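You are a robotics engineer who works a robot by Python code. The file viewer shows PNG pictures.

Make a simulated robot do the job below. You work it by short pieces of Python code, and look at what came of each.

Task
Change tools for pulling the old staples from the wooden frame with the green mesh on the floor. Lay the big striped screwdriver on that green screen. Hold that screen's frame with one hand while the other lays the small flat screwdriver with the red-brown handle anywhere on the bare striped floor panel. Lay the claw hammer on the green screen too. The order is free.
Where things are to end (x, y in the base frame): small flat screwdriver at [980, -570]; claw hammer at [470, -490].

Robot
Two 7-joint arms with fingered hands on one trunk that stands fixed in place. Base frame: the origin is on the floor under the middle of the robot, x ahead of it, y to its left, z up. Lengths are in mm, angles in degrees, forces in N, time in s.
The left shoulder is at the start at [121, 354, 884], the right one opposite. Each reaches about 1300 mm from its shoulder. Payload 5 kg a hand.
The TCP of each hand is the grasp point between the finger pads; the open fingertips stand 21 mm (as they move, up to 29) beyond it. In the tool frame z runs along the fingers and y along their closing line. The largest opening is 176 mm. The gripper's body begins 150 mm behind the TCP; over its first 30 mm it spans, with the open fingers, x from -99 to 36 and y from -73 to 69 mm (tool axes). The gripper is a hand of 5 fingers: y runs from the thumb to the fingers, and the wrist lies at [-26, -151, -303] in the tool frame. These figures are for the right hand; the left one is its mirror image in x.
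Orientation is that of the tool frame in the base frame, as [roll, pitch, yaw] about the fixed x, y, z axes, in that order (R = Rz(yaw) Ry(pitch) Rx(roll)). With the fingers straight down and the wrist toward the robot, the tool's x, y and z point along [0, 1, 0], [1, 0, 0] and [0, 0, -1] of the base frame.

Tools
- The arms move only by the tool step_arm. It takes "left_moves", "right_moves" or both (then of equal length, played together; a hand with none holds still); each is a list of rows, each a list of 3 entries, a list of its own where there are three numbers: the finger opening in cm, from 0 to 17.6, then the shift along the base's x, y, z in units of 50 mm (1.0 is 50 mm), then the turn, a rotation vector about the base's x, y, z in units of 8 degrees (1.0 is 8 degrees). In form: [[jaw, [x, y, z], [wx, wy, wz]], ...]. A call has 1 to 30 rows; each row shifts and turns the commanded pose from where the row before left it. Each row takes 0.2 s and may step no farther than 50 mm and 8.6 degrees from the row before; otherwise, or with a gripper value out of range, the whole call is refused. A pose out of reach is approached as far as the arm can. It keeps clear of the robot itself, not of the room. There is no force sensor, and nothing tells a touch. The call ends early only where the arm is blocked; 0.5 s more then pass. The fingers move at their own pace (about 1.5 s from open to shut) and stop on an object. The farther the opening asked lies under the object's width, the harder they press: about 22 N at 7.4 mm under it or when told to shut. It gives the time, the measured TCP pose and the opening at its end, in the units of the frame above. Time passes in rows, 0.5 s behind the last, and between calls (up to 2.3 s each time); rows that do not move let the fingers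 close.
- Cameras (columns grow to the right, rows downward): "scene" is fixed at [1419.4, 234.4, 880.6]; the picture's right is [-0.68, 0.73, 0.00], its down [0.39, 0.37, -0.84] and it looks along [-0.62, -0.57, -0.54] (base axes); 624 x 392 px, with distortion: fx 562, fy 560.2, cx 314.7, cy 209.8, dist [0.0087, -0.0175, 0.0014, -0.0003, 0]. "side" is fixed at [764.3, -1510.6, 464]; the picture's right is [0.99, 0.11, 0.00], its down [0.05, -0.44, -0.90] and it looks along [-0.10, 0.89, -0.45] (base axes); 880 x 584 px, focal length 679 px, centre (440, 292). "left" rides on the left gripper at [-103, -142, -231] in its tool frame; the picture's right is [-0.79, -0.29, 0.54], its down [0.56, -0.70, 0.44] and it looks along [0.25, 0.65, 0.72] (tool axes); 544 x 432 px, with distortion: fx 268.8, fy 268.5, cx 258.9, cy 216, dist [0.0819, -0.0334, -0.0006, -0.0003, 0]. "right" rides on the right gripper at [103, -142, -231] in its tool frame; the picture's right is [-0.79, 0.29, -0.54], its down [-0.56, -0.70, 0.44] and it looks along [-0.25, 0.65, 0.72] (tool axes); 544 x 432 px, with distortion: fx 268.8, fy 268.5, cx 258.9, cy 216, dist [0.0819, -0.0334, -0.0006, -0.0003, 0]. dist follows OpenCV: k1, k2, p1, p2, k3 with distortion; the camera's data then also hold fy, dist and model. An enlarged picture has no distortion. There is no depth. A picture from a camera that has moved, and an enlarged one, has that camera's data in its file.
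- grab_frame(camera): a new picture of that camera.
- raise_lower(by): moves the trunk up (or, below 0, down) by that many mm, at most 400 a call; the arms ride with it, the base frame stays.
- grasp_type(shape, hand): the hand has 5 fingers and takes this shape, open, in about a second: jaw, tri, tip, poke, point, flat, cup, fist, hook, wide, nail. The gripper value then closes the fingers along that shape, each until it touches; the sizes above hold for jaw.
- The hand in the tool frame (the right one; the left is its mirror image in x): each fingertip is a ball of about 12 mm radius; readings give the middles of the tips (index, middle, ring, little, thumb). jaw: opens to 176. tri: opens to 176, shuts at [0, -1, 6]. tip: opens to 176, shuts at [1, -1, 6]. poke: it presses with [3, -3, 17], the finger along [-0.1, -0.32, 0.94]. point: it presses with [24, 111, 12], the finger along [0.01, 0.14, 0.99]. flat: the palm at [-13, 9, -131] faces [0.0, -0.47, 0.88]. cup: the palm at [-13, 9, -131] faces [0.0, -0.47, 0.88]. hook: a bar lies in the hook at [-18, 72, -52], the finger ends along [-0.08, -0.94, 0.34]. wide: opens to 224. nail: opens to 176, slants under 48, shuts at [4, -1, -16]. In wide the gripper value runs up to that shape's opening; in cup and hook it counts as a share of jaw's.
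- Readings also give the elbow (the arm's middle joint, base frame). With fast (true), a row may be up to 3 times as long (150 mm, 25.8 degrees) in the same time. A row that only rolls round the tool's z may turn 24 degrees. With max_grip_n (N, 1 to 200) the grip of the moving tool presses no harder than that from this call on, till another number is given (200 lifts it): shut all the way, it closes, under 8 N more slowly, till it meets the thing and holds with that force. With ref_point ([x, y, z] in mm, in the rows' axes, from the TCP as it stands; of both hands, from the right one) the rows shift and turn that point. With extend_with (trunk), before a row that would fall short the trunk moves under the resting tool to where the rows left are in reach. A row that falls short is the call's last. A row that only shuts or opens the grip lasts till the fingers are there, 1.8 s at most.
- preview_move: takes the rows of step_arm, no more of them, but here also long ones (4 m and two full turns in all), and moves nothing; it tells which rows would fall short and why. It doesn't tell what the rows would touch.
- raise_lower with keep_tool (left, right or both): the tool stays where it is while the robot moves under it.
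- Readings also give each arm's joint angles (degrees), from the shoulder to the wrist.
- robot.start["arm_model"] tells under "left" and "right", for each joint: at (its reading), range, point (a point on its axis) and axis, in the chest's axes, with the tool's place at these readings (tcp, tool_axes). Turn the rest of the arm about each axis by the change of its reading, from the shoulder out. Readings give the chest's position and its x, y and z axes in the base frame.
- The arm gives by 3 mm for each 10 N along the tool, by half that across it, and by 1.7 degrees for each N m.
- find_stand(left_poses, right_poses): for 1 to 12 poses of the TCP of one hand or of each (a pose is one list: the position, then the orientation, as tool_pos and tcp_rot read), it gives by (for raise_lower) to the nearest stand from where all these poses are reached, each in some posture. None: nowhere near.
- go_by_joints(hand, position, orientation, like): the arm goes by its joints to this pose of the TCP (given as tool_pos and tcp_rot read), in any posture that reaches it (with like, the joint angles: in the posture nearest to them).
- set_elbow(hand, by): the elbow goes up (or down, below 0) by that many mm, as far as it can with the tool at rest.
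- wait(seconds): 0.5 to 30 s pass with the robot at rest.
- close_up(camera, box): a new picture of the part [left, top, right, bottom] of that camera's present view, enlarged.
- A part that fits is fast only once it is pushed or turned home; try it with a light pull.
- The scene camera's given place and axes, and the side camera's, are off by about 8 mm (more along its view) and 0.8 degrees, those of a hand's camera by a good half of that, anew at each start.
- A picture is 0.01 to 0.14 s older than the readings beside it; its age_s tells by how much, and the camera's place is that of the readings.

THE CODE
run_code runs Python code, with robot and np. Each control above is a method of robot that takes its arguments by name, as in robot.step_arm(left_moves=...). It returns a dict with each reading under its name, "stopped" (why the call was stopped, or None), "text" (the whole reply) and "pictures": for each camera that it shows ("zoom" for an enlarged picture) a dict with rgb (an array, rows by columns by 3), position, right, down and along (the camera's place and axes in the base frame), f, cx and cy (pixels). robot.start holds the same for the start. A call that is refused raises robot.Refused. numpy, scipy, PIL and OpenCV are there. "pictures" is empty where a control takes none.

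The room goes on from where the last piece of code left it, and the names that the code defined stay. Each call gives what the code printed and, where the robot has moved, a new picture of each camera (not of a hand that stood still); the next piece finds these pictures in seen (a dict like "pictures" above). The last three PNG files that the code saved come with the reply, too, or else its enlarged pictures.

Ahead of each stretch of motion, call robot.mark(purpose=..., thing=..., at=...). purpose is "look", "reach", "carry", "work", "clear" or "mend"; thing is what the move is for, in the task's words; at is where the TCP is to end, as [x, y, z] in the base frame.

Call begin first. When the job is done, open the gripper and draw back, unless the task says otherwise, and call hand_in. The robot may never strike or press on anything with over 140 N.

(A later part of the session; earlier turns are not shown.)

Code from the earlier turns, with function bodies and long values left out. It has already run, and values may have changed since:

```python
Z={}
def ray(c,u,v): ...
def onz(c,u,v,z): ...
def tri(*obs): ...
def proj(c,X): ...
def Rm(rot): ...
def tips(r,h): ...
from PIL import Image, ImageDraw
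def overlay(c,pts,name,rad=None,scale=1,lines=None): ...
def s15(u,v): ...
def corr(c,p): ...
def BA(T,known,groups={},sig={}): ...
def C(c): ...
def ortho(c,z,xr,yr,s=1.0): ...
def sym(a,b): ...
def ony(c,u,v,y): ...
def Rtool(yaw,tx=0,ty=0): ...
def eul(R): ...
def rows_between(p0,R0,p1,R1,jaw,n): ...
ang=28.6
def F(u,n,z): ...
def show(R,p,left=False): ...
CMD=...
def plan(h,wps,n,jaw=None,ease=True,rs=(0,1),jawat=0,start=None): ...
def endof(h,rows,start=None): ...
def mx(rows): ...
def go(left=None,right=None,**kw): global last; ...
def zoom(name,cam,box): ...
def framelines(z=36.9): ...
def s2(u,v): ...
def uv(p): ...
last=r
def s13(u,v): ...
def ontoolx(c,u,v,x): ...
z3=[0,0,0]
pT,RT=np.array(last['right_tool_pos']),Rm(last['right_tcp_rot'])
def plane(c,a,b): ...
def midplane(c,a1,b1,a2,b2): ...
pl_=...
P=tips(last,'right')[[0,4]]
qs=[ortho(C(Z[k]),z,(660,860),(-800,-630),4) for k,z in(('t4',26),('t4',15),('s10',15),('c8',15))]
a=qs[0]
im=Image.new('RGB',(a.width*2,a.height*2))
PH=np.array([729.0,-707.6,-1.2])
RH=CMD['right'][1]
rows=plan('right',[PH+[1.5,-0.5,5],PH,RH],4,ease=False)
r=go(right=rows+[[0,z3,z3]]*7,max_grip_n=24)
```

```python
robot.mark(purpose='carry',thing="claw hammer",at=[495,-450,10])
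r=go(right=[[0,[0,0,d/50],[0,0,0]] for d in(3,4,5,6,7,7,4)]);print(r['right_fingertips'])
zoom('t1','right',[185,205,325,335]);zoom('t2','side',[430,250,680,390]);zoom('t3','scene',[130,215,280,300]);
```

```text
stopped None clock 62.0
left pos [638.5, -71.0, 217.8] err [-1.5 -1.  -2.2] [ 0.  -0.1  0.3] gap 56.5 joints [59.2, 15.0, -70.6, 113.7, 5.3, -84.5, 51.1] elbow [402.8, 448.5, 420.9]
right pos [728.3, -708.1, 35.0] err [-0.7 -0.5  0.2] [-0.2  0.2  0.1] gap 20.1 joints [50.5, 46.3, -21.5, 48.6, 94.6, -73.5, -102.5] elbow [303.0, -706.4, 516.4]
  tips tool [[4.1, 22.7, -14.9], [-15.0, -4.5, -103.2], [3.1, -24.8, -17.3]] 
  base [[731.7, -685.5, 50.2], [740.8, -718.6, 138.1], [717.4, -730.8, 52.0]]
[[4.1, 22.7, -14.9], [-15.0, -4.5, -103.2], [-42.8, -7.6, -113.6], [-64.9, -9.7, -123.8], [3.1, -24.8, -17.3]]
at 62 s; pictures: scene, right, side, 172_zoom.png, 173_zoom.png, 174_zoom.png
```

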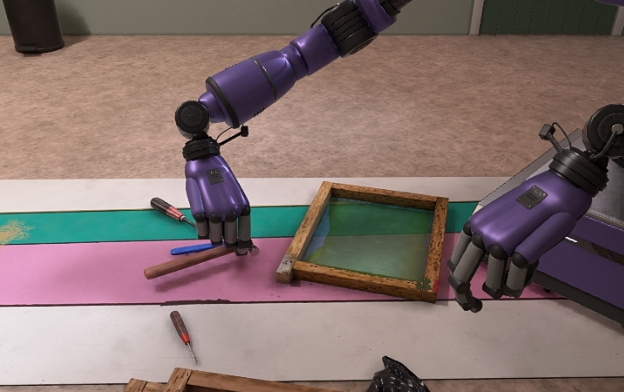

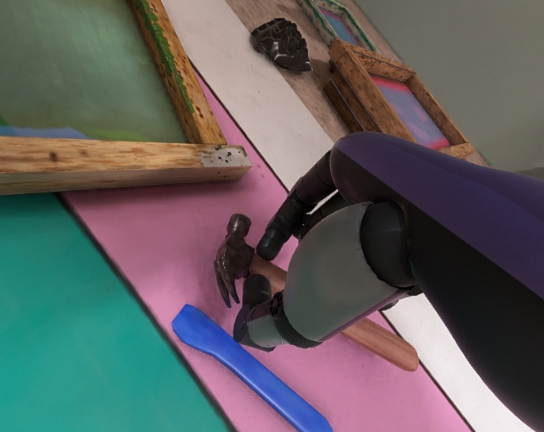

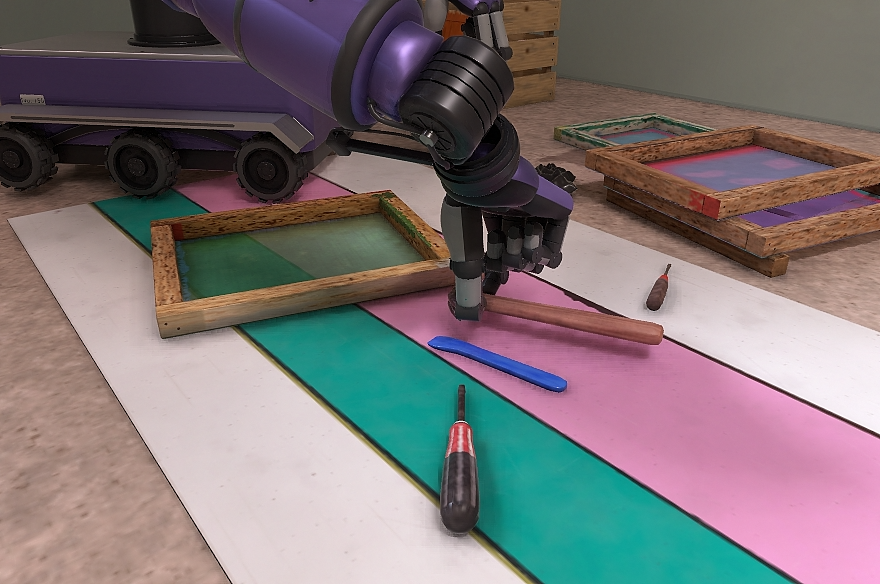

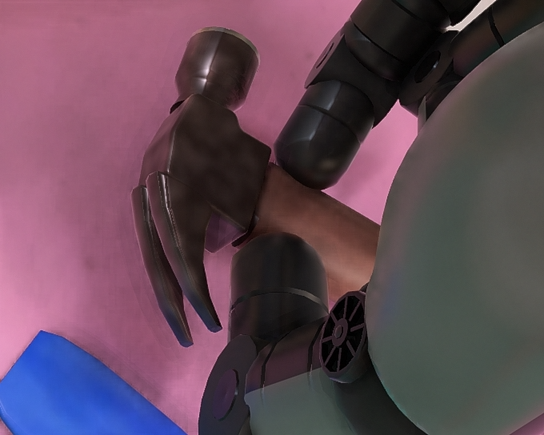

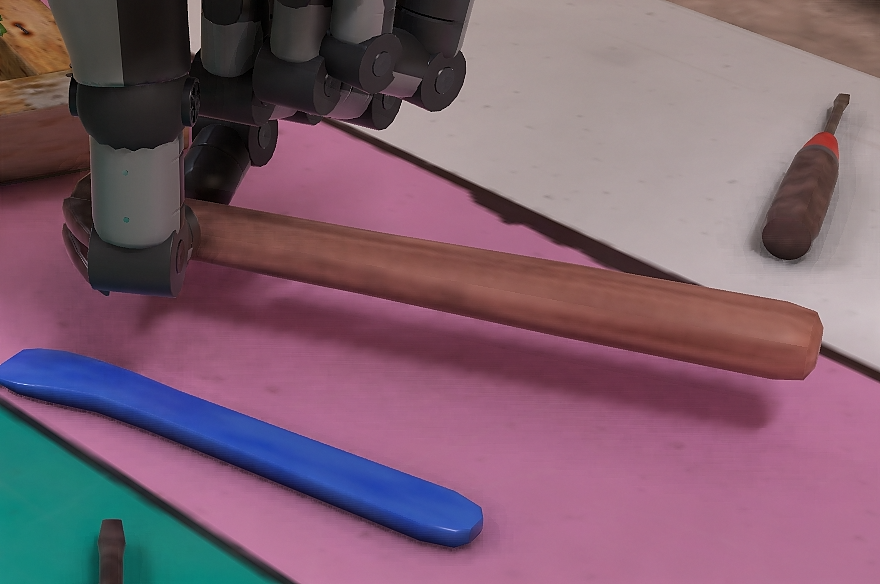

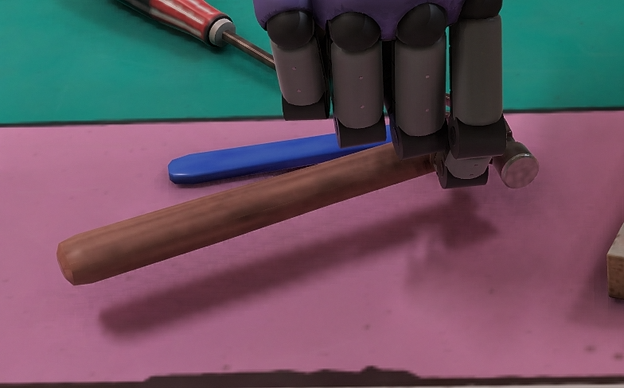

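```python
pT,RT=np.array(last['right_tool_pos']),Rm(last['right_tcp_rot'])
butt,e=tri((C(Z['t2']),817,345),(C(Z['t3']),63,265));print('butt',butt,e,RT.T@(butt-pT))
face,e=tri((C(Z['t3']),519,172),(C(Z['t1']),221,45));print('face',face,e,RT.T@(face-pT))
cl,e=tri((C(Z['t2']),106,294),(C(Z['t1']),188,345));print('lower claw',cl,e,RT.T@(cl-pT))
bt=RT.T@(butt-pT);pin=np.array([3.5,-1,-4.]);ax=(pin-bt)/np.linalg.norm(pin-bt);print(ax*100)
Ploc=pin-ax*58
beta=38;RHP=Rtool(ang+beta-90,-1,0)
PHP=np.array([470,-490,0.])-RHP@Ploc;PHP[2]=12
for nm,q in(('butt',bt),('face',RT.T@(face-pT)),('claw',RT.T@(cl-pT)),('top',pin+ax*46)): print(nm,uv(PHP+RHP@q))
p0=CMD['right'][0]
rows=plan('right',[p0+[-4,4,32],p0+[-40,45,56],[560,-510,90],[PHP[0]+2,PHP[1]-2,72],[PHP[0],PHP[1],40],RHP],25,rs=(0.08,0.88))
print(PHP,mx(rows),robot.preview_move(right_moves=rows+[[0,[0,0,-0.7],z3]])['text'])
```

```text
butt [ 945.8 -772.1   43.2] [0.6 0.6] [-226.5    9.2   -8.5]
face [ 704.3 -652.8   42. ] [1.7 1.7] [40.5 44.8 -6.3]
lower claw [ 700.3 -744.9   33.9] [1. 1.] [ 14.7 -43.8   0.5]
[99.9 -4.4  1.9]
butt [116.9  35.4]
face [349.2 171.8]
claw [274.4 225.6]
top [326.8 214.9]
[ 490.3 -439.5   12. ] (np.float64(23.1), np.float64(5.1)) every row is in reach
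right fingertips at the last pose, as now bent (base frame): [[511.0, -444.0, 20.0], [478.0, -451.0, 108.0], [463.0, -475.0, 119.0], [453.0, -494.0, 129.0], [469.0, -427.0, 22.0]]
at 62 s; pictures: scene, side
```

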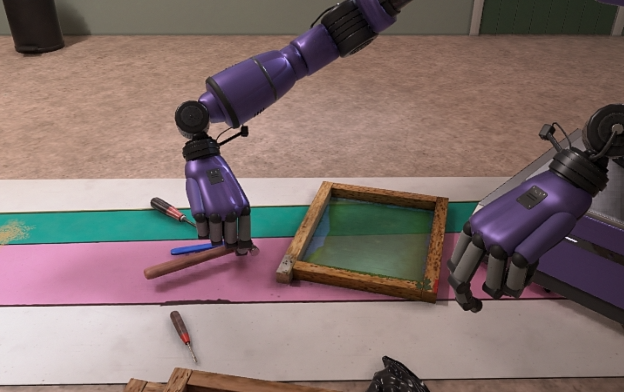

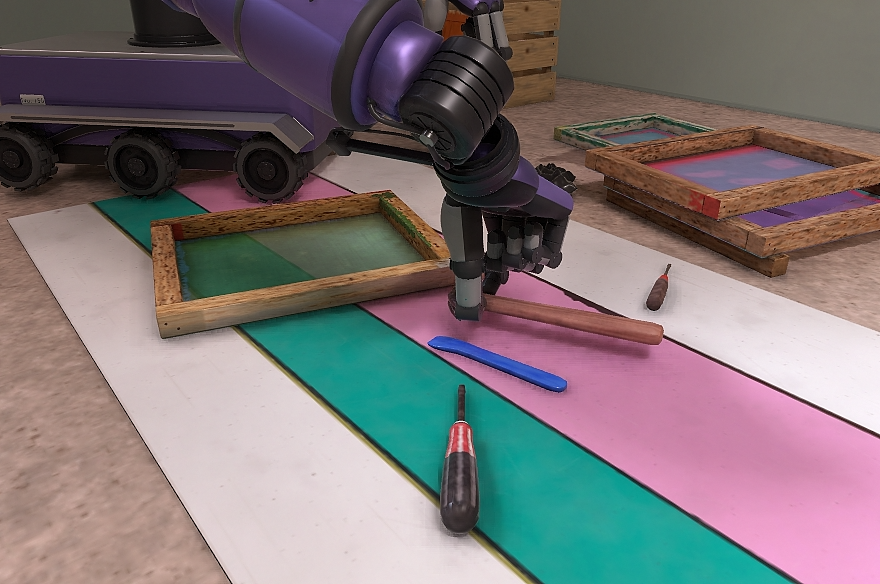

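```python
beta=36;RHP=Rtool(ang+beta-90,-1,0)
PHP=np.array([470,-490,0.])-RHP@Ploc;PHP[2]=12
rows=plan('right',[p0+[-4,4,32],p0+[-40,45,56],[560,-510,90],[PHP[0]+2,PHP[1]-2,72],[PHP[0],PHP[1],42],RHP],25,rs=(0.08,0.87))
robot.mark(purpose='carry',thing="claw hammer",at=list(map(float,PHP)))
r=go(right=rows)
zoom('t1','right',[185,205,325,335]);zoom('t2','side',[140,170,500,350]);zoom('t3','scene',[265,165,465,310]);
```

```text
stopped None clock 67.4
left pos [638.5, -71.0, 217.8] err [-1.5 -1.  -2.2] [ 0.  -0.1  0.3] gap 56.5 joints [59.3, 14.9, -70.6, 113.7, 5.4, -84.5, 51.1] elbow [401.6, 451.3, 417.9]
right pos [489.7, -440.5, 41.2] err [-2.3 -0.3 -0.8] [ 0.1 -0.2 -0.1] gap 19.3 joints [-7.7, 11.9, -1.8, 122.2, -15.7, -54.1, 42.5] elbow [-118.9, -459.2, 413.6]
  tips tool [[4.1, 22.7, -14.9], [-15.0, -4.5, -103.2], [3.0, -24.1, -16.3]] 
  base [[511.7, -446.5, 56.5], [477.2, -451.6, 144.2], [468.9, -427.3, 57.0]]
at 67 s; pictures: scene, right, side, 179_zoom.png, 180_zoom.png, 181_zoom.png
```

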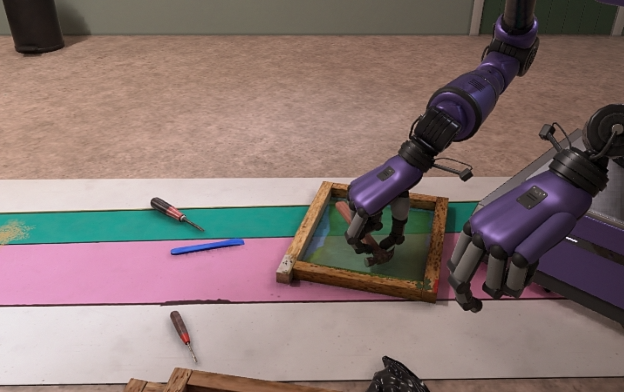

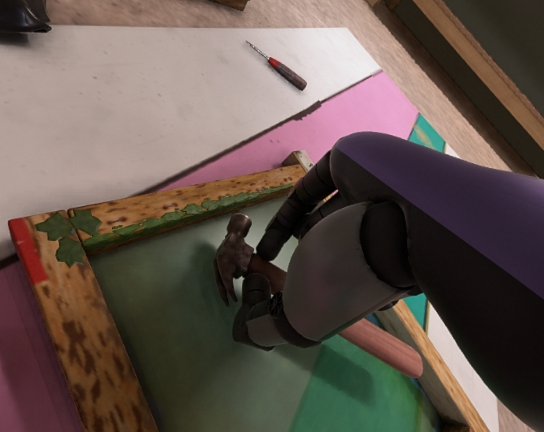

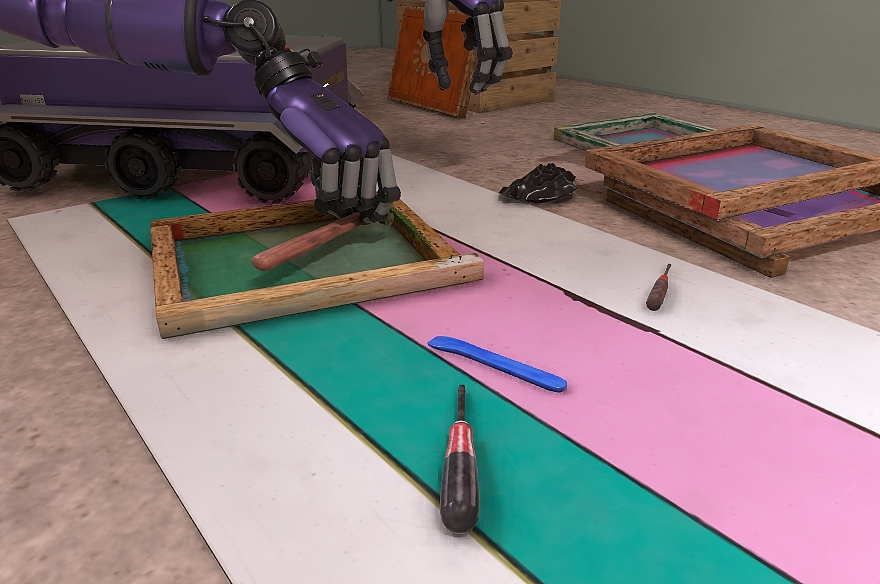

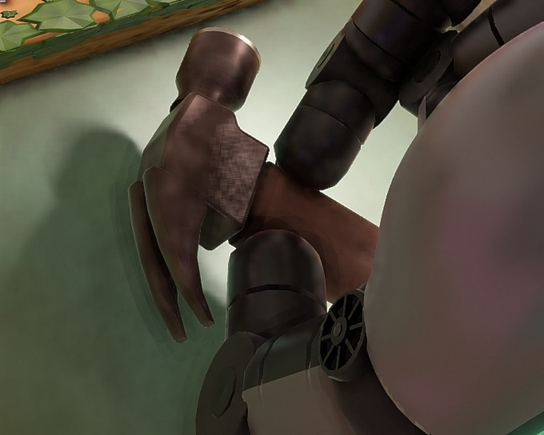

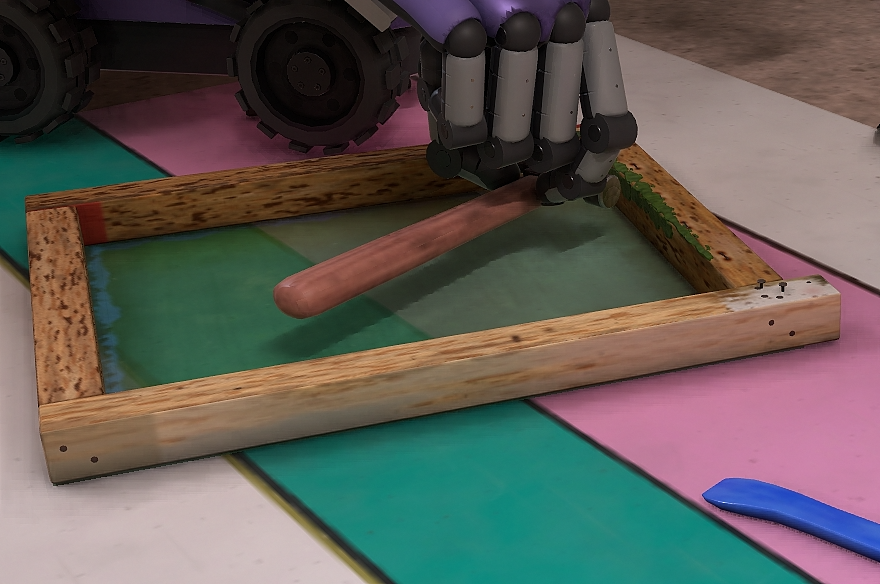

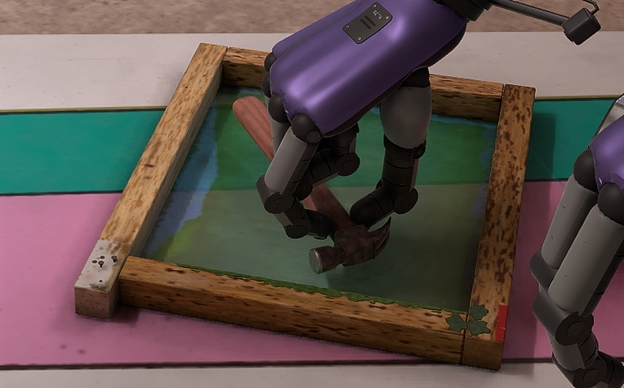

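```python
butt,e=tri((C(Z['t2']),291,299),(C(Z['t3']),245,106));print('butt',butt,e,uv(butt))
if uv(butt)[1]>28:
    r=go(right=[[0,[0,0,d/50],z3] for d in(-6,-8,-7,-5,-3,-2)])
    zoom('t3','scene',[310,195,430,290]);zoom('t2','side',[230,200,430,310]);
```

```text
butt [ 396.7 -641.2   52.5] [1.7 1.7] [111.1  49.7]
stopped None clock 68.8
left pos [638.5, -70.9, 217.7] err [-1.5 -0.9 -2.3] [ 0.  -0.1  0.3] gap 56.5 joints [59.2, 15.0, -70.6, 113.6, 5.3, -84.4, 51.1] elbow [398.1, 447.8, 416.5]
right pos [491.0, -439.6, 11.6] err [-1.   0.6  0.6] [ 0.1 -0.2 -0.1] gap 19.3 joints [-6.8, 12.9, -3.3, 118.0, -17.5, -51.3, 45.7] elbow [-111.8, -461.2, 414.9]
  tips tool [[4.1, 22.7, -14.9], [-15.0, -4.5, -103.2], [3.4, -23.8, -15.8]] 
  base [[513.0, -445.6, 26.9], [478.5, -450.7, 114.6], [470.7, -426.2, 27.0]]
at 69 s; pictures: scene, right, side, 184_zoom.png, 185_zoom.png
```

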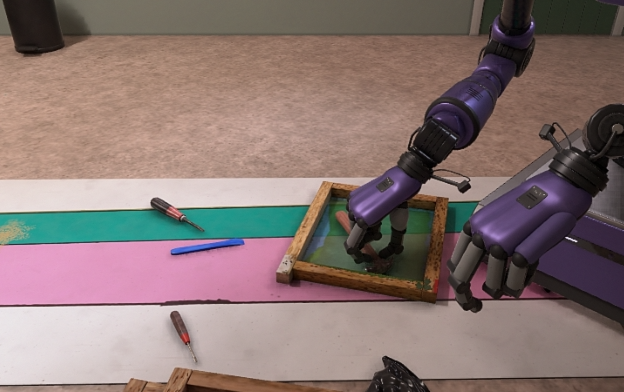

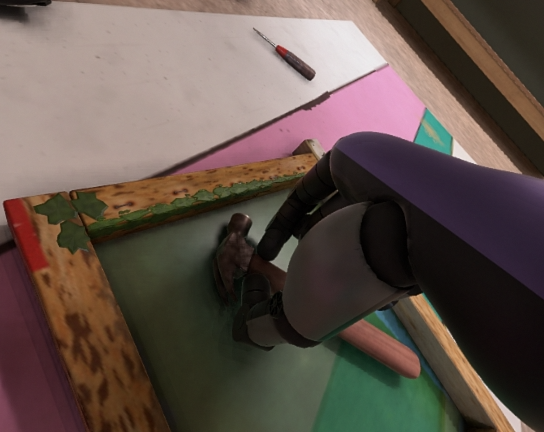

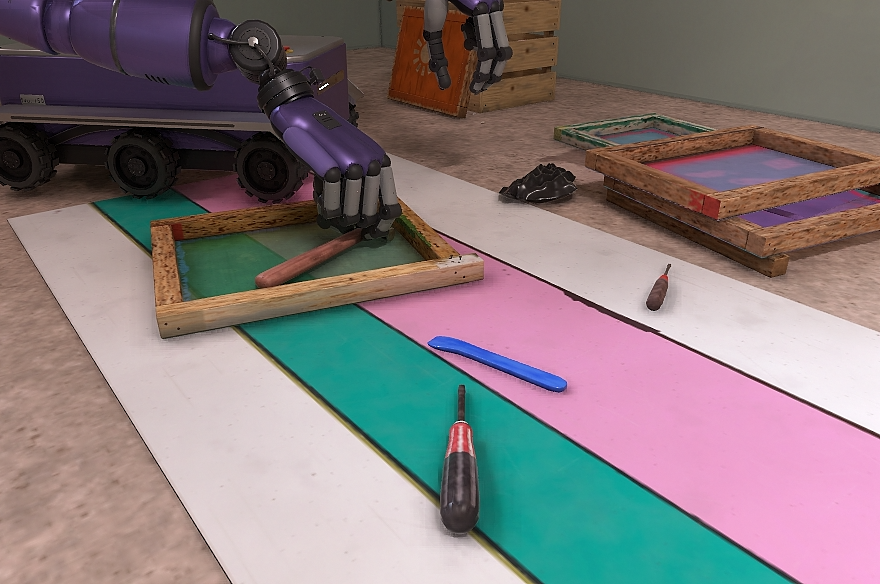

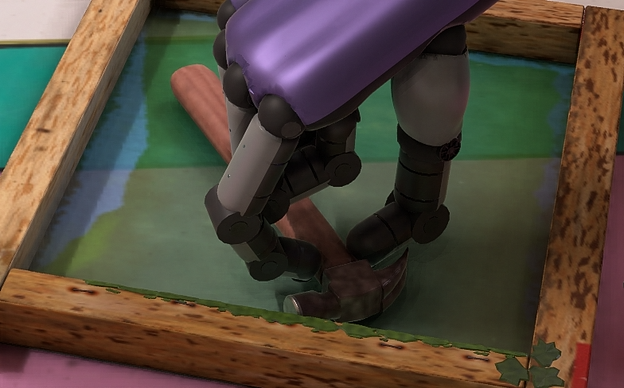

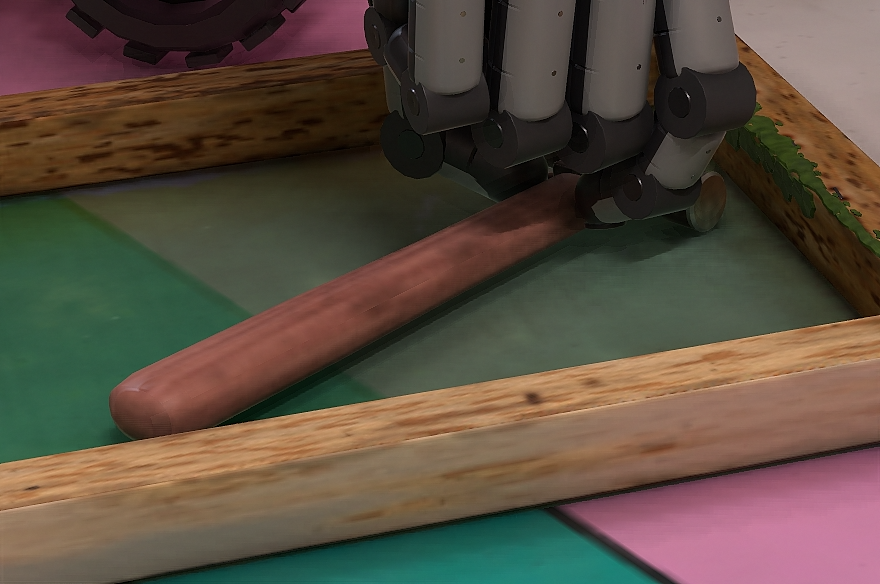

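```python
zoom('s11','side',[400,375,520,545]);zoom('c9','scene',[135,180,225,245])
qs=[ortho(C(Z[k]),z,(660,790),(-1110,-840),3.5) for k,z in(('s11',20),('c9',20),('c1',20))]
a=qs[0];im=Image.new('RGB',(a.width*3,a.height))
for i,q in enumerate(qs): im.paste(q,(i*a.width,0))
im.save('a.png');Image.fromarray(Z['s11']['rgb']).save('b.png');Image.fromarray(Z['c9']['rgb']).resize((1248,776),Image.LANCZOS).save('c.png')
print(Z['c9']['rgb'].shape,Z['c9']['f'],Z['s11']['f'])
```

```text
(388, 624, 3) 3342.7 2331.5
at 69 s; pictures: a.png, b.png, c.png
```

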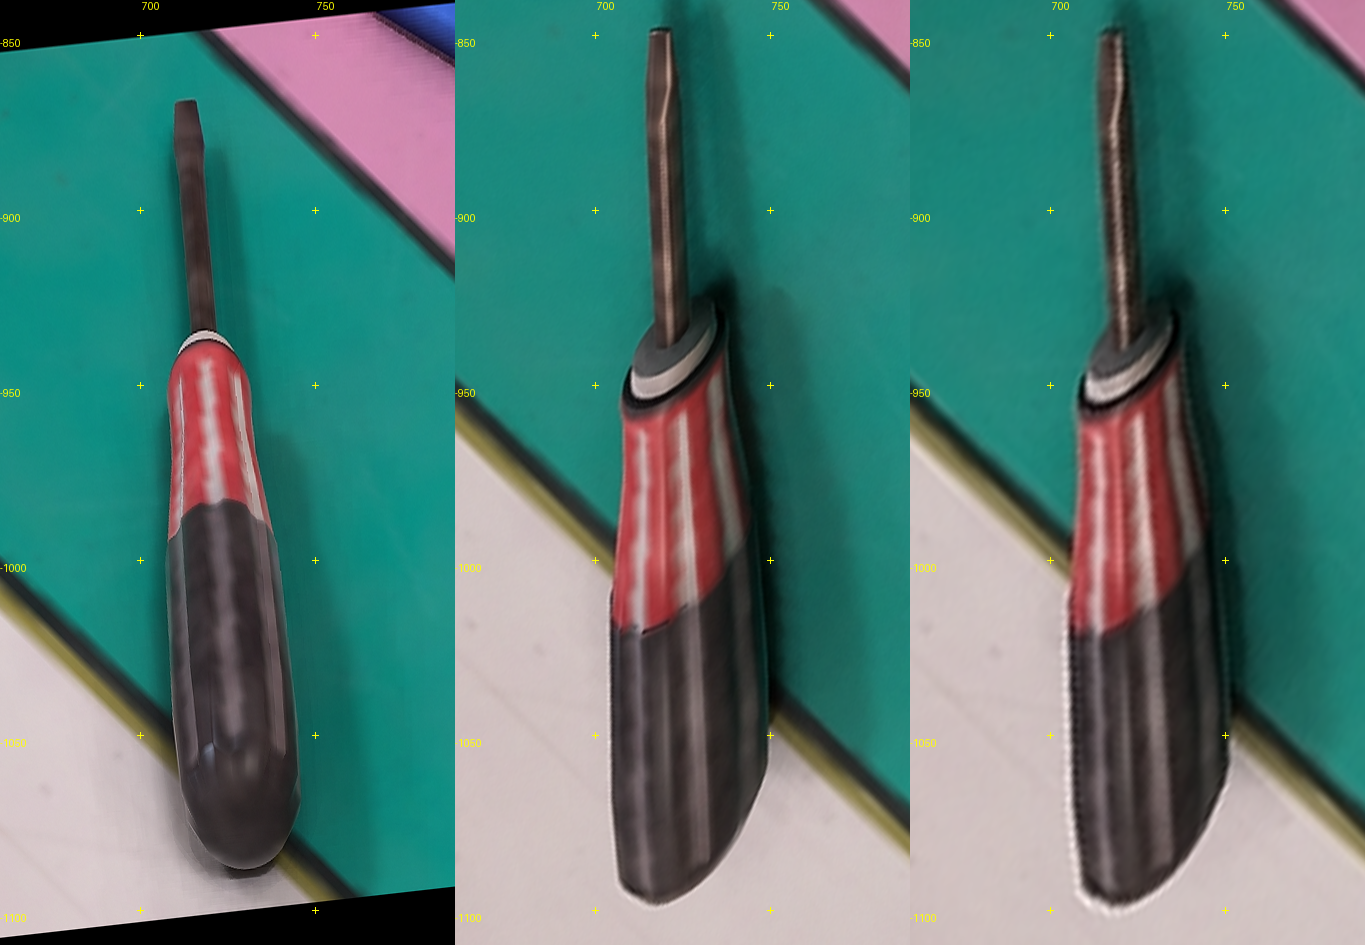

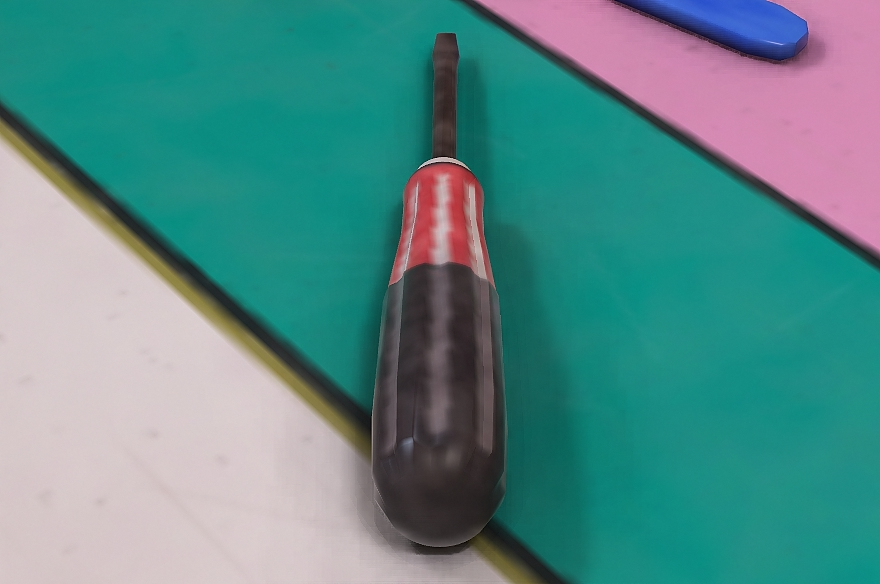

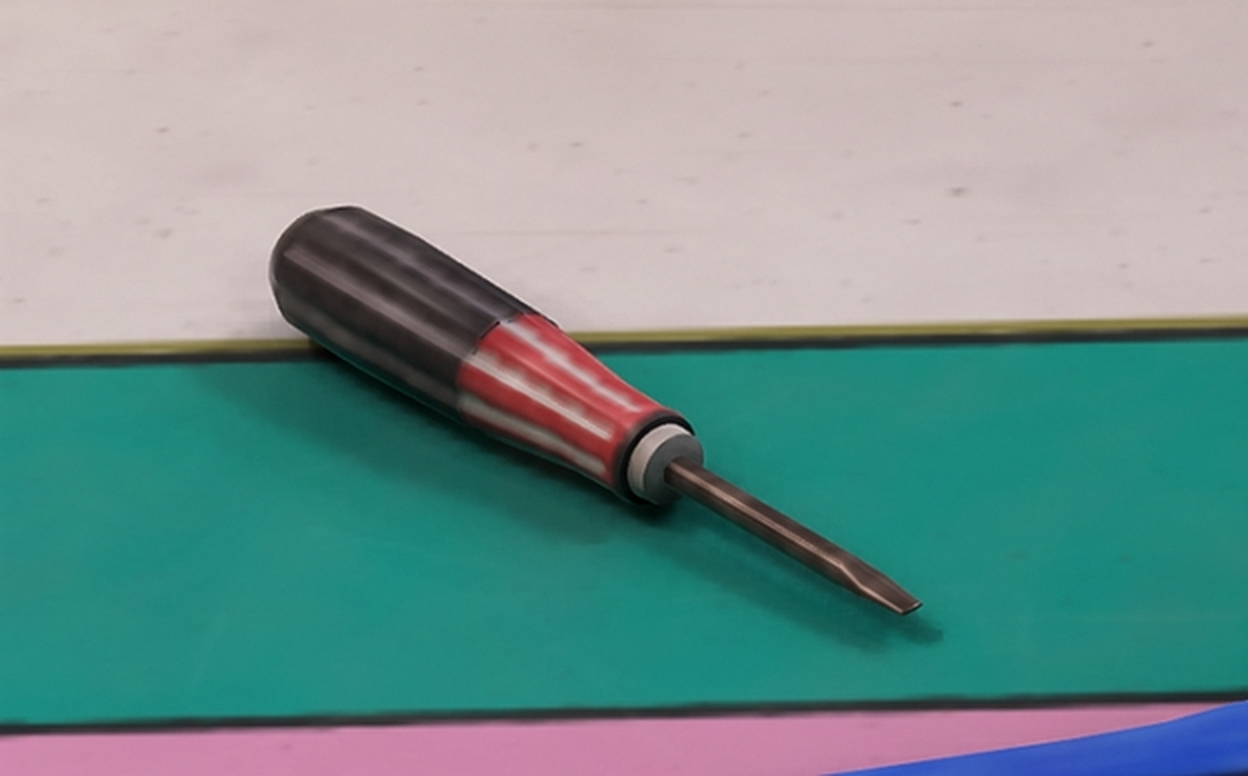

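```python
robot.mark(purpose='clear',thing="claw hammer",at=[505,-475,110])
p0=CMD['right'][0]
rel=[[0,[0,0,-1.5/50],z3],[4.0,z3,z3],[4.0,[0,0,6/50],z3],[4.0,[0,0,16/50],z3],[4.0,[1/50,-2/50,26/50],z3],[7,[5/50,-12/50,28/50],z3],[10,[8/50,-20/50,20/50],z3]]
r=go(right=rel)
b_ang=94.6;b_a=np.array([np.cos(np.radians(b_ang)),np.sin(np.radians(b_ang)),0])
for ty in(-4,-6,-7,-8,-10):
    RB=Rtool(b_ang-90,-3,ty);PB=np.array([724,-1007,0.])+Rtool(b_ang-90)[:,1]*2.5;PB[2]=24.5
    rows=plan('right',[[640,-800,120],PB+[0,0,60],PB,RB],20)
    print(ty,robot.preview_move(right_moves=rows)['text'].split('\n')[0])
```

```text
stopped None clock 71.6
left pos [638.4, -71.0, 217.7] err [-1.6 -1.  -2.3] [ 0.  -0.1  0.3] gap 56.5 joints [59.2, 15.0, -70.6, 113.7, 5.3, -84.5, 51.1] elbow [400.2, 450.3, 418.5]
right pos [504.5, -471.8, 105.0] err [-1.5  2.4 -0.5] [0.4 0.1 0. ] gap 100.1 joints [-7.3, 18.3, 0.6, 128.9, -8.9, -61.2, 42.5] elbow [-106.1, -510.0, 426.7]
  tips tool [[-0.1, 60.8, 7.5], [-14.8, -6.2, -83.1], [-0.4, -65.7, 5.1]] 
  base [[559.5, -498.0, 98.3], [491.3, -482.4, 187.9], [445.1, -444.0, 99.0]]
-4 every row is in reach
-6 every row is in reach
-7 every row is in reach
-8 every row is in reach
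-10 every row is in reach
at 72 s; pictures: scene, right, side
```

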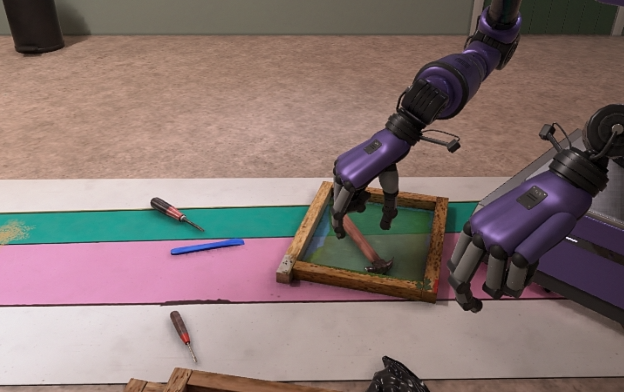

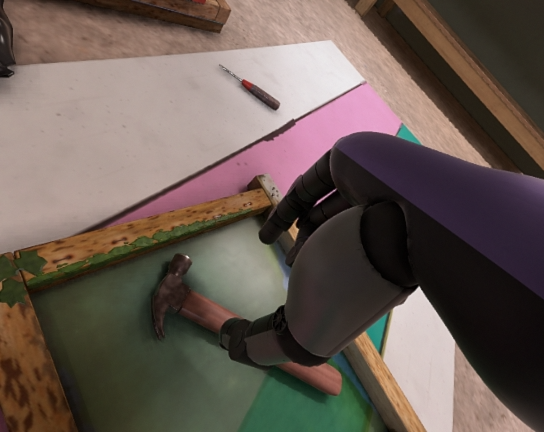

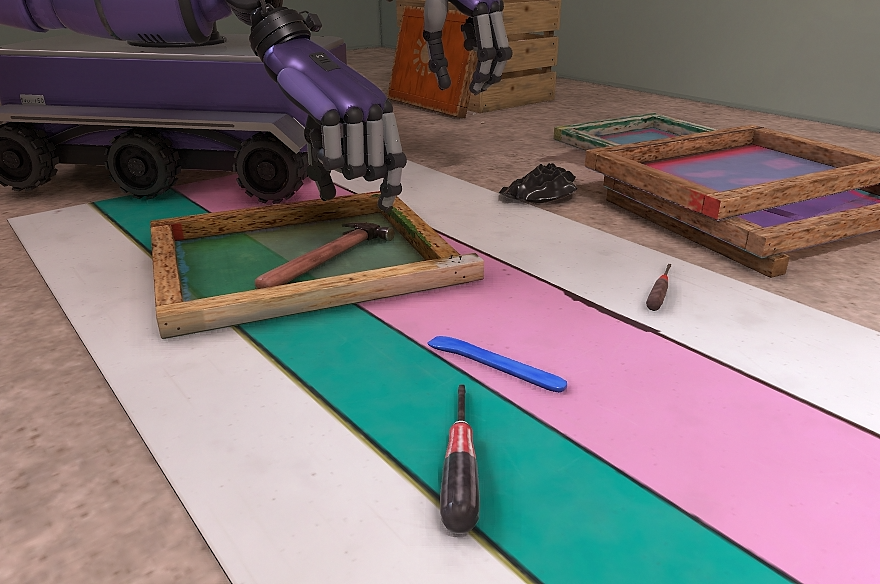

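```python
RB=Rtool(b_ang-90,-3,-5);PB=np.array([724,-1007,0.])+Rtool(b_ang-90)[:,1]*2.5;PB[2]=25
robot.mark(purpose='reach',thing="big striped screwdriver",at=list(map(float,PB)))
r=robot.grasp_type(shape='tri',hand='right');CMD['right'][2]=17.6
rows=plan('right',[[620,-760,125],PB+[-8,20,70],PB+[0,0,48],RB],18,jaw=5.4)
print(mx(rows));r=go(right=rows)
for k in seen: pass
zoom('t1','right',[150,180,370,400]);zoom('t2','side',[360,330,580,545])
b0=np.array([729.9,-1080,22.]);b1=np.array([712.2,-860,11.5])
P=tips(last,'right')[[0,1,4]];P=np.vstack([P,P-[0,0,47]])
for k in['t1','t2']: overlay(C(Z[k]),P,k+'.png',rad=12,scale=1.3,lines=[[b0,b1]])
```

```text
(np.float64(39.1), np.float64(1.9))
stopped None clock 76.7
left pos [638.6, -71.0, 217.8] err [-1.4 -1.  -2.2] [ 0.  -0.1  0.3] gap 56.5 joints [59.2, 15.0, -70.6, 113.6, 5.3, -84.5, 51.1] elbow [397.5, 449.8, 417.7]
right pos [724.3, -1006.3, 75.1] err [-2.2  0.5  2.1] [ 0.2  0.  -0. ] gap 53.9 joints [37.4, 55.6, -8.6, 45.8, 98.0, -37.9, -61.8] elbow [218.9, -762.7, 555.8]
  tips tool [[15.8, 39.0, 6.7], [-15.2, 39.9, 6.9], [0.0, -40.4, 4.5]] 
  base [[762.3, -988.0, 69.1], [765.6, -1018.8, 71.6], [684.3, -1009.9, 68.5]]
at 77 s; pictures: scene, right, side, t1.png, t2.png
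```

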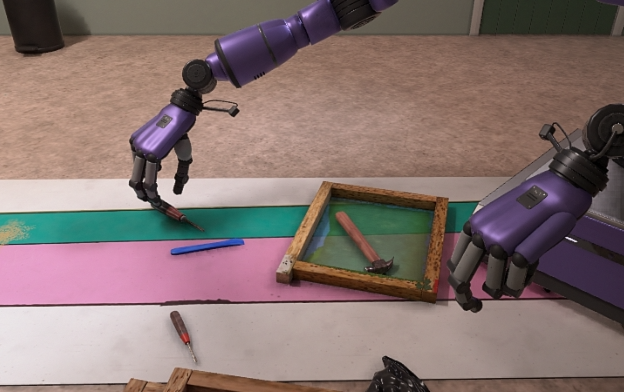

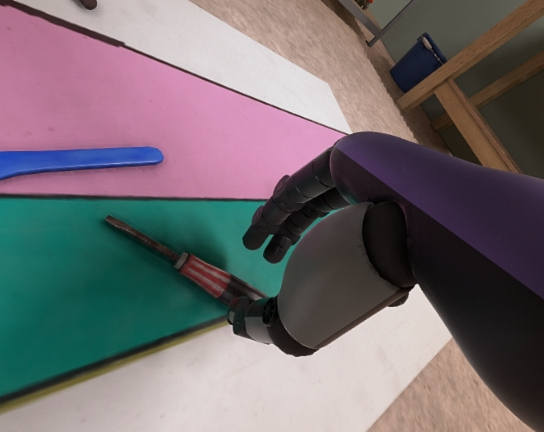

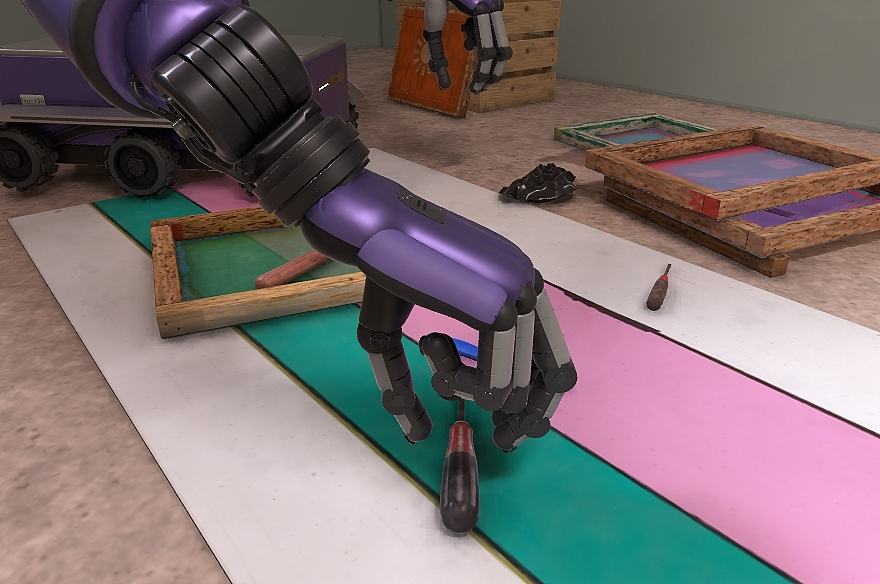

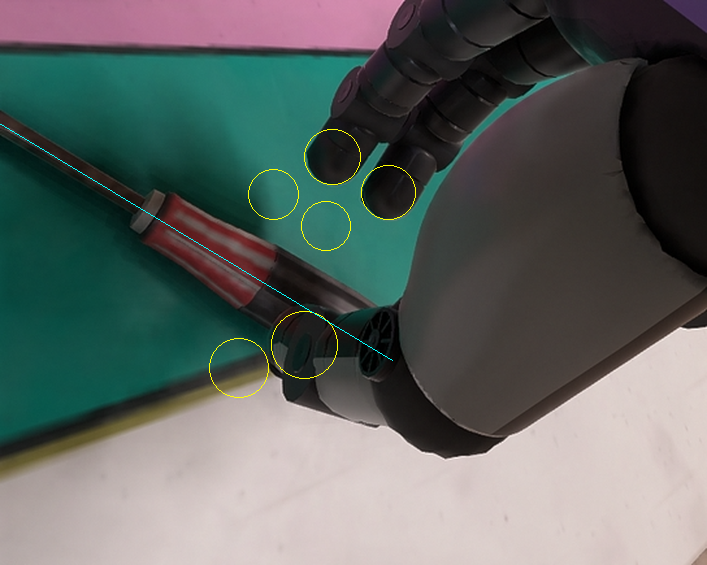

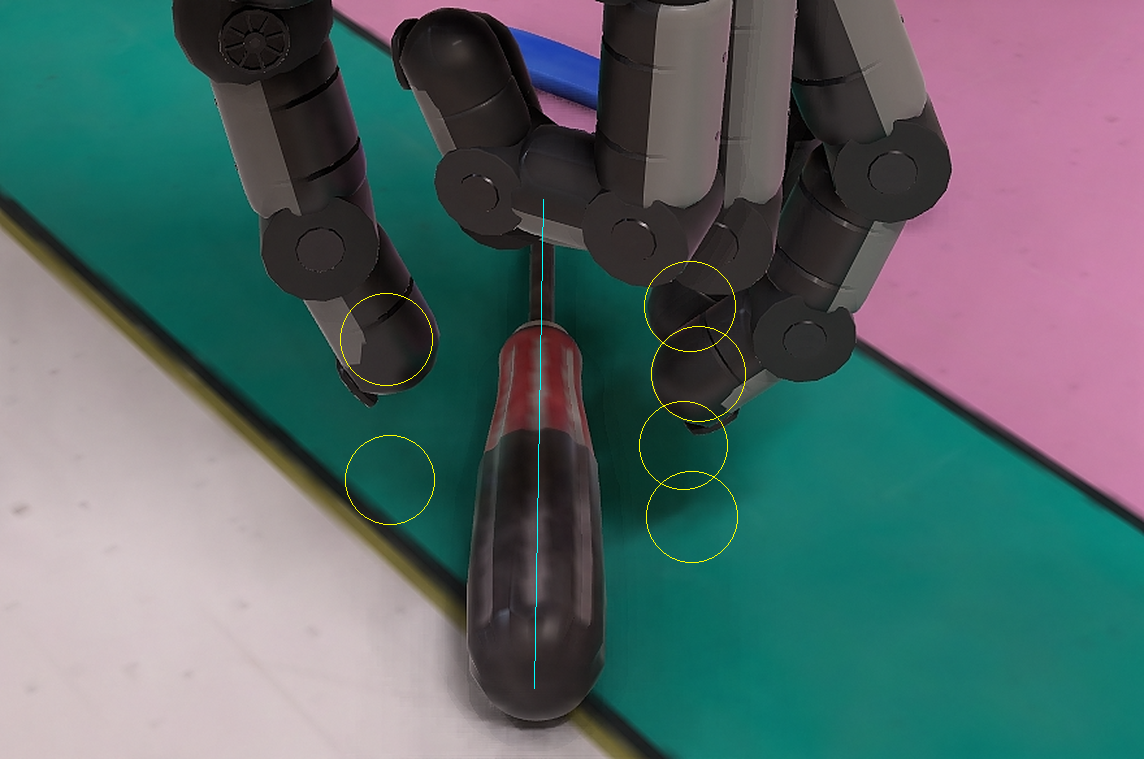

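```python
PB[2]=24
rows=plan('right',[PB,RB],7)
pv=robot.preview_move(right_moves=rows)['text'];print(pv)
if pv.startswith('every'):
    r=go(right=rows+[[5.4,z3,z3]]+[[0,z3,z3]]*4,max_grip_n=18);print(r['right_fingertips'])
    zoom('t2','side',[390,400,540,545])
    robot.mark(purpose='carry',thing="big striped screwdriver",at=[300,-560,30])
    r=go(right=[[0,[0,0,d/50],z3] for d in(3,5,7,9,10,8)]);print(r['right_fingertips'])
    zoom('t3','side',[390,360,560,545]);zoom('t4','scene',[125,160,235,245])
```

```text
every row is in reach
right fingertips at the last pose, as now bent (base frame): [[764.0, -988.0, 18.0], [767.0, -1019.0, 21.0], [711.0, -1043.0, 124.0], [709.0, -1062.0, 136.0], [685.0, -1010.0, 17.0]]
stopped None clock 81.1
left pos [638.5, -71.0, 217.9] err [-1.5 -1.  -2.1] [ 0.  -0.1  0.3] gap 56.5 joints [59.2, 14.8, -70.7, 113.6, 5.2, -84.6, 51.1] elbow [400.4, 447.2, 417.7]
right pos [726.1, -1007.0, 27.8] err [-0.4 -0.2  3.8] [-0.   0.3  0. ] gap 23.2 joints [44.3, 50.0, -7.7, 33.9, 98.3, -39.3, -72.6] elbow [261.0, -733.9, 530.2]
  tips tool [[14.9, 23.0, 7.0], [-15.1, 23.9, 6.4], [-1.3, -25.9, 5.0]] 
  base [[748.2, -990.9, 20.6], [751.4, -1020.6, 23.9], [700.7, -1010.8, 21.7]]
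[[14.9, 23.0, 7.0], [-15.1, 23.9, 6.4], [-44.1, -9.7, -114.4], [-64.2, -10.0, -123.3], [-1.3, -25.9, 5.0]]
stopped None clock 82.8
left pos [638.5, -71.1, 217.6] err [-1.5 -1.1 -2.4] [ 0.  -0.1  0.3] gap 56.5 joints [59.2, 15.0, -70.6, 113.7, 5.3, -84.5, 51.1] elbow [399.8, 450.0, 419.4]
right pos [726.1, -1005.3, 66.1] err [-0.4  1.5  0.1] [-0.  0. -0.] gap 22.8 joints [38.0, 54.3, -7.5, 44.7, 96.7, -38.1, -62.7] elbow [221.6, -757.5, 546.2]
  tips tool [[14.9, 23.0, 7.0], [-15.1, 23.9, 6.4], [-1.3, -25.9, 5.0]] 
  base [[748.3, -989.3, 59.0], [751.4, -1018.9, 62.3], [700.7, -1009.1, 59.9]]
[[14.9, 23.0, 7.0], [-15.1, 23.9, 6.4], [-43.5, -7.9, -114.1], [-64.5, -9.7, -124.7], [-1.3, -25.9, 5.0]]
at 83 s; pictures: scene, right, side, 203_zoom.png, 205_zoom.png, 206_zoom.png
```

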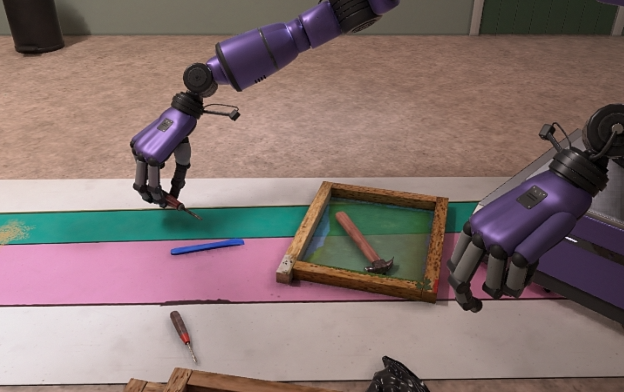

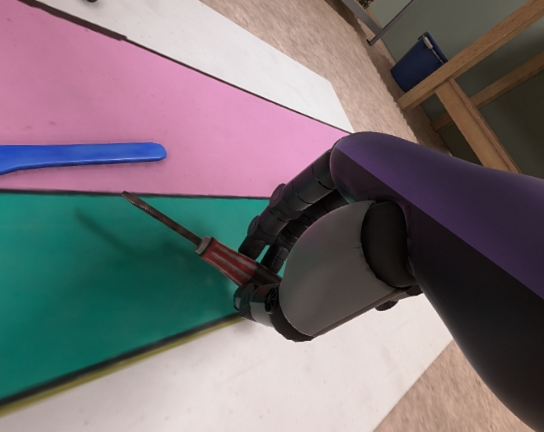

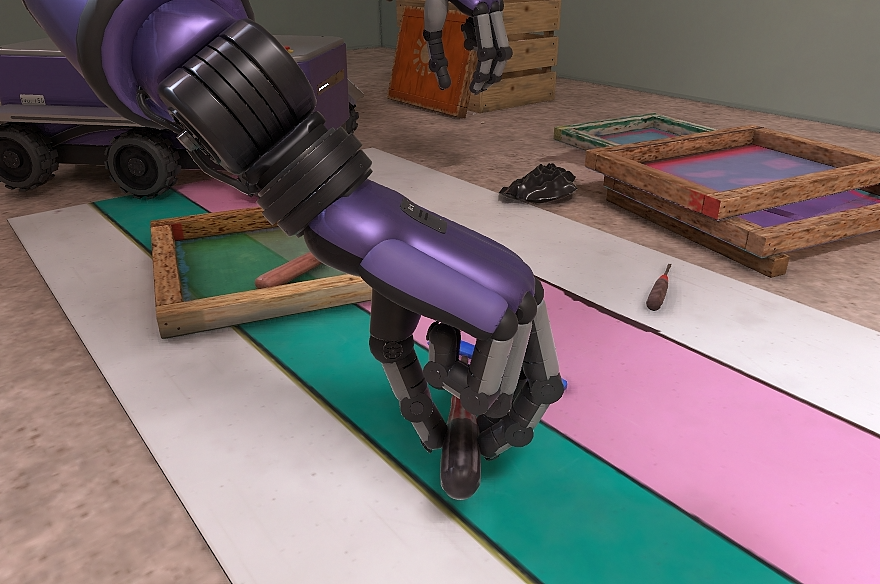

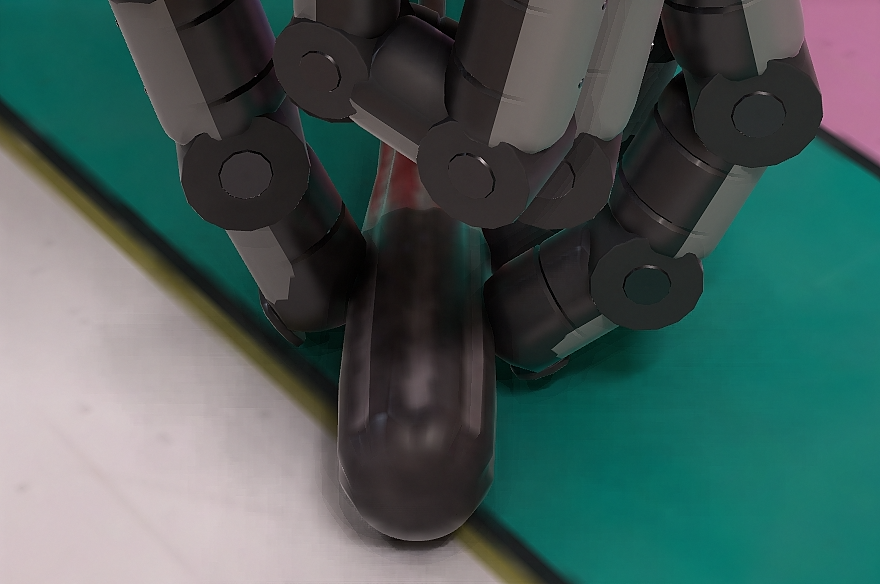

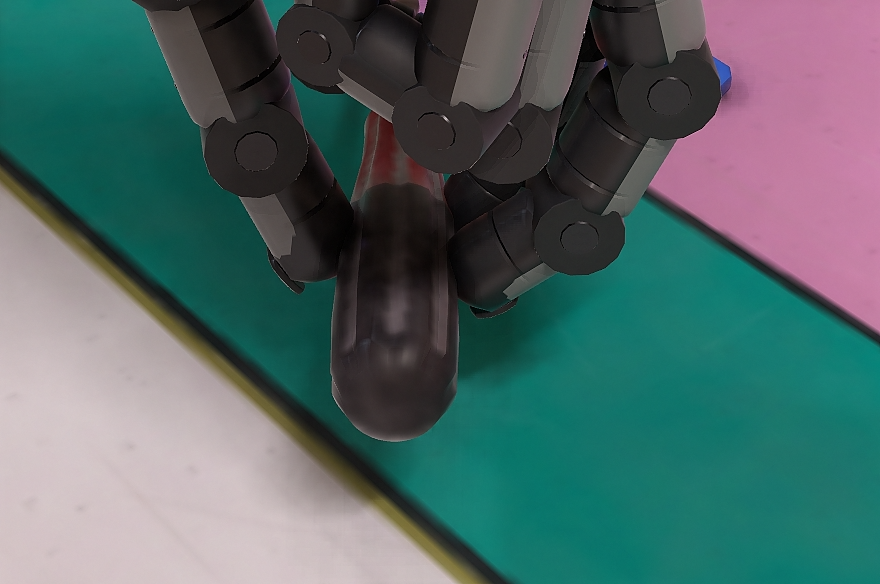

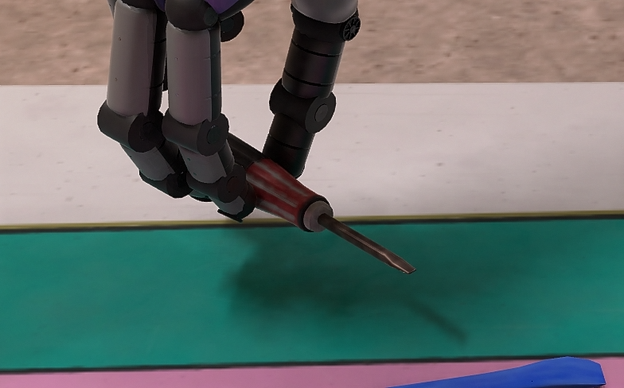

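```python
RBP=Rtool(ang+39-90,-3,-5);PBP=F(108,182,28.6)
p0=CMD['right'][0]
rows=plan('right',[p0+[-25,30,34],[560,-810,118],[380,-590,108],PBP+[4,-5,45],PBP+[0,0,14],RBP],24,rs=(0.05,0.85))
pv=robot.preview_move(right_moves=rows+[[0,[0,0,-14/50],z3]])['text'];print(PBP,mx(rows),pv)
if pv.startswith('every'):
    robot.mark(purpose='carry',thing="big striped screwdriver",at=list(map(float,PBP)))
    r=go(right=rows)
    zoom('t1','right',[60,130,420,432]);zoom('t2','side',[150,190,370,320]);zoom('t3','scene',[310,170,460,290])
```

```text
[ 330.7 -526.5   28.6] (np.float64(34.5), np.float64(1.5)) every row is in reach
right fingertips at the last pose, as now bent (base frame): [[357.0, -522.0, 22.0], [346.0, -550.0, 25.0], [304.0, -552.0, 146.0], [293.0, -570.0, 157.0], [306.0, -517.0, 23.0]]
stopped None clock 88.3
left pos [638.5, -71.0, 217.7] err [-1.5 -1.  -2.3] [ 0.  -0.1  0.3] gap 56.5 joints [59.2, 14.9, -70.6, 113.6, 5.4, -84.4, 51.0] elbow [396.4, 448.1, 415.8]
right pos [329.7, -524.5, 42.3] err [-1.   2.  -0.3] [ 0.  -0.2  0.2] gap 21.8 joints [-28.3, 13.4, 6.4, 125.0, -19.8, -36.9, 45.1] elbow [-246.8, -474.1, 534.9]
  tips tool [[15.1, 22.2, 7.7], [-15.4, 23.2, 6.8], [-1.3, -25.9, 5.0]] 
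  base [[356.1, -519.8, 34.6], [345.4, -548.1, 38.1], [305.4, -516.4, 36.0]]
at 88 s; pictures: scene, right, side, 210_zoom.png, 211_zoom.png, 212_zoom.png
```

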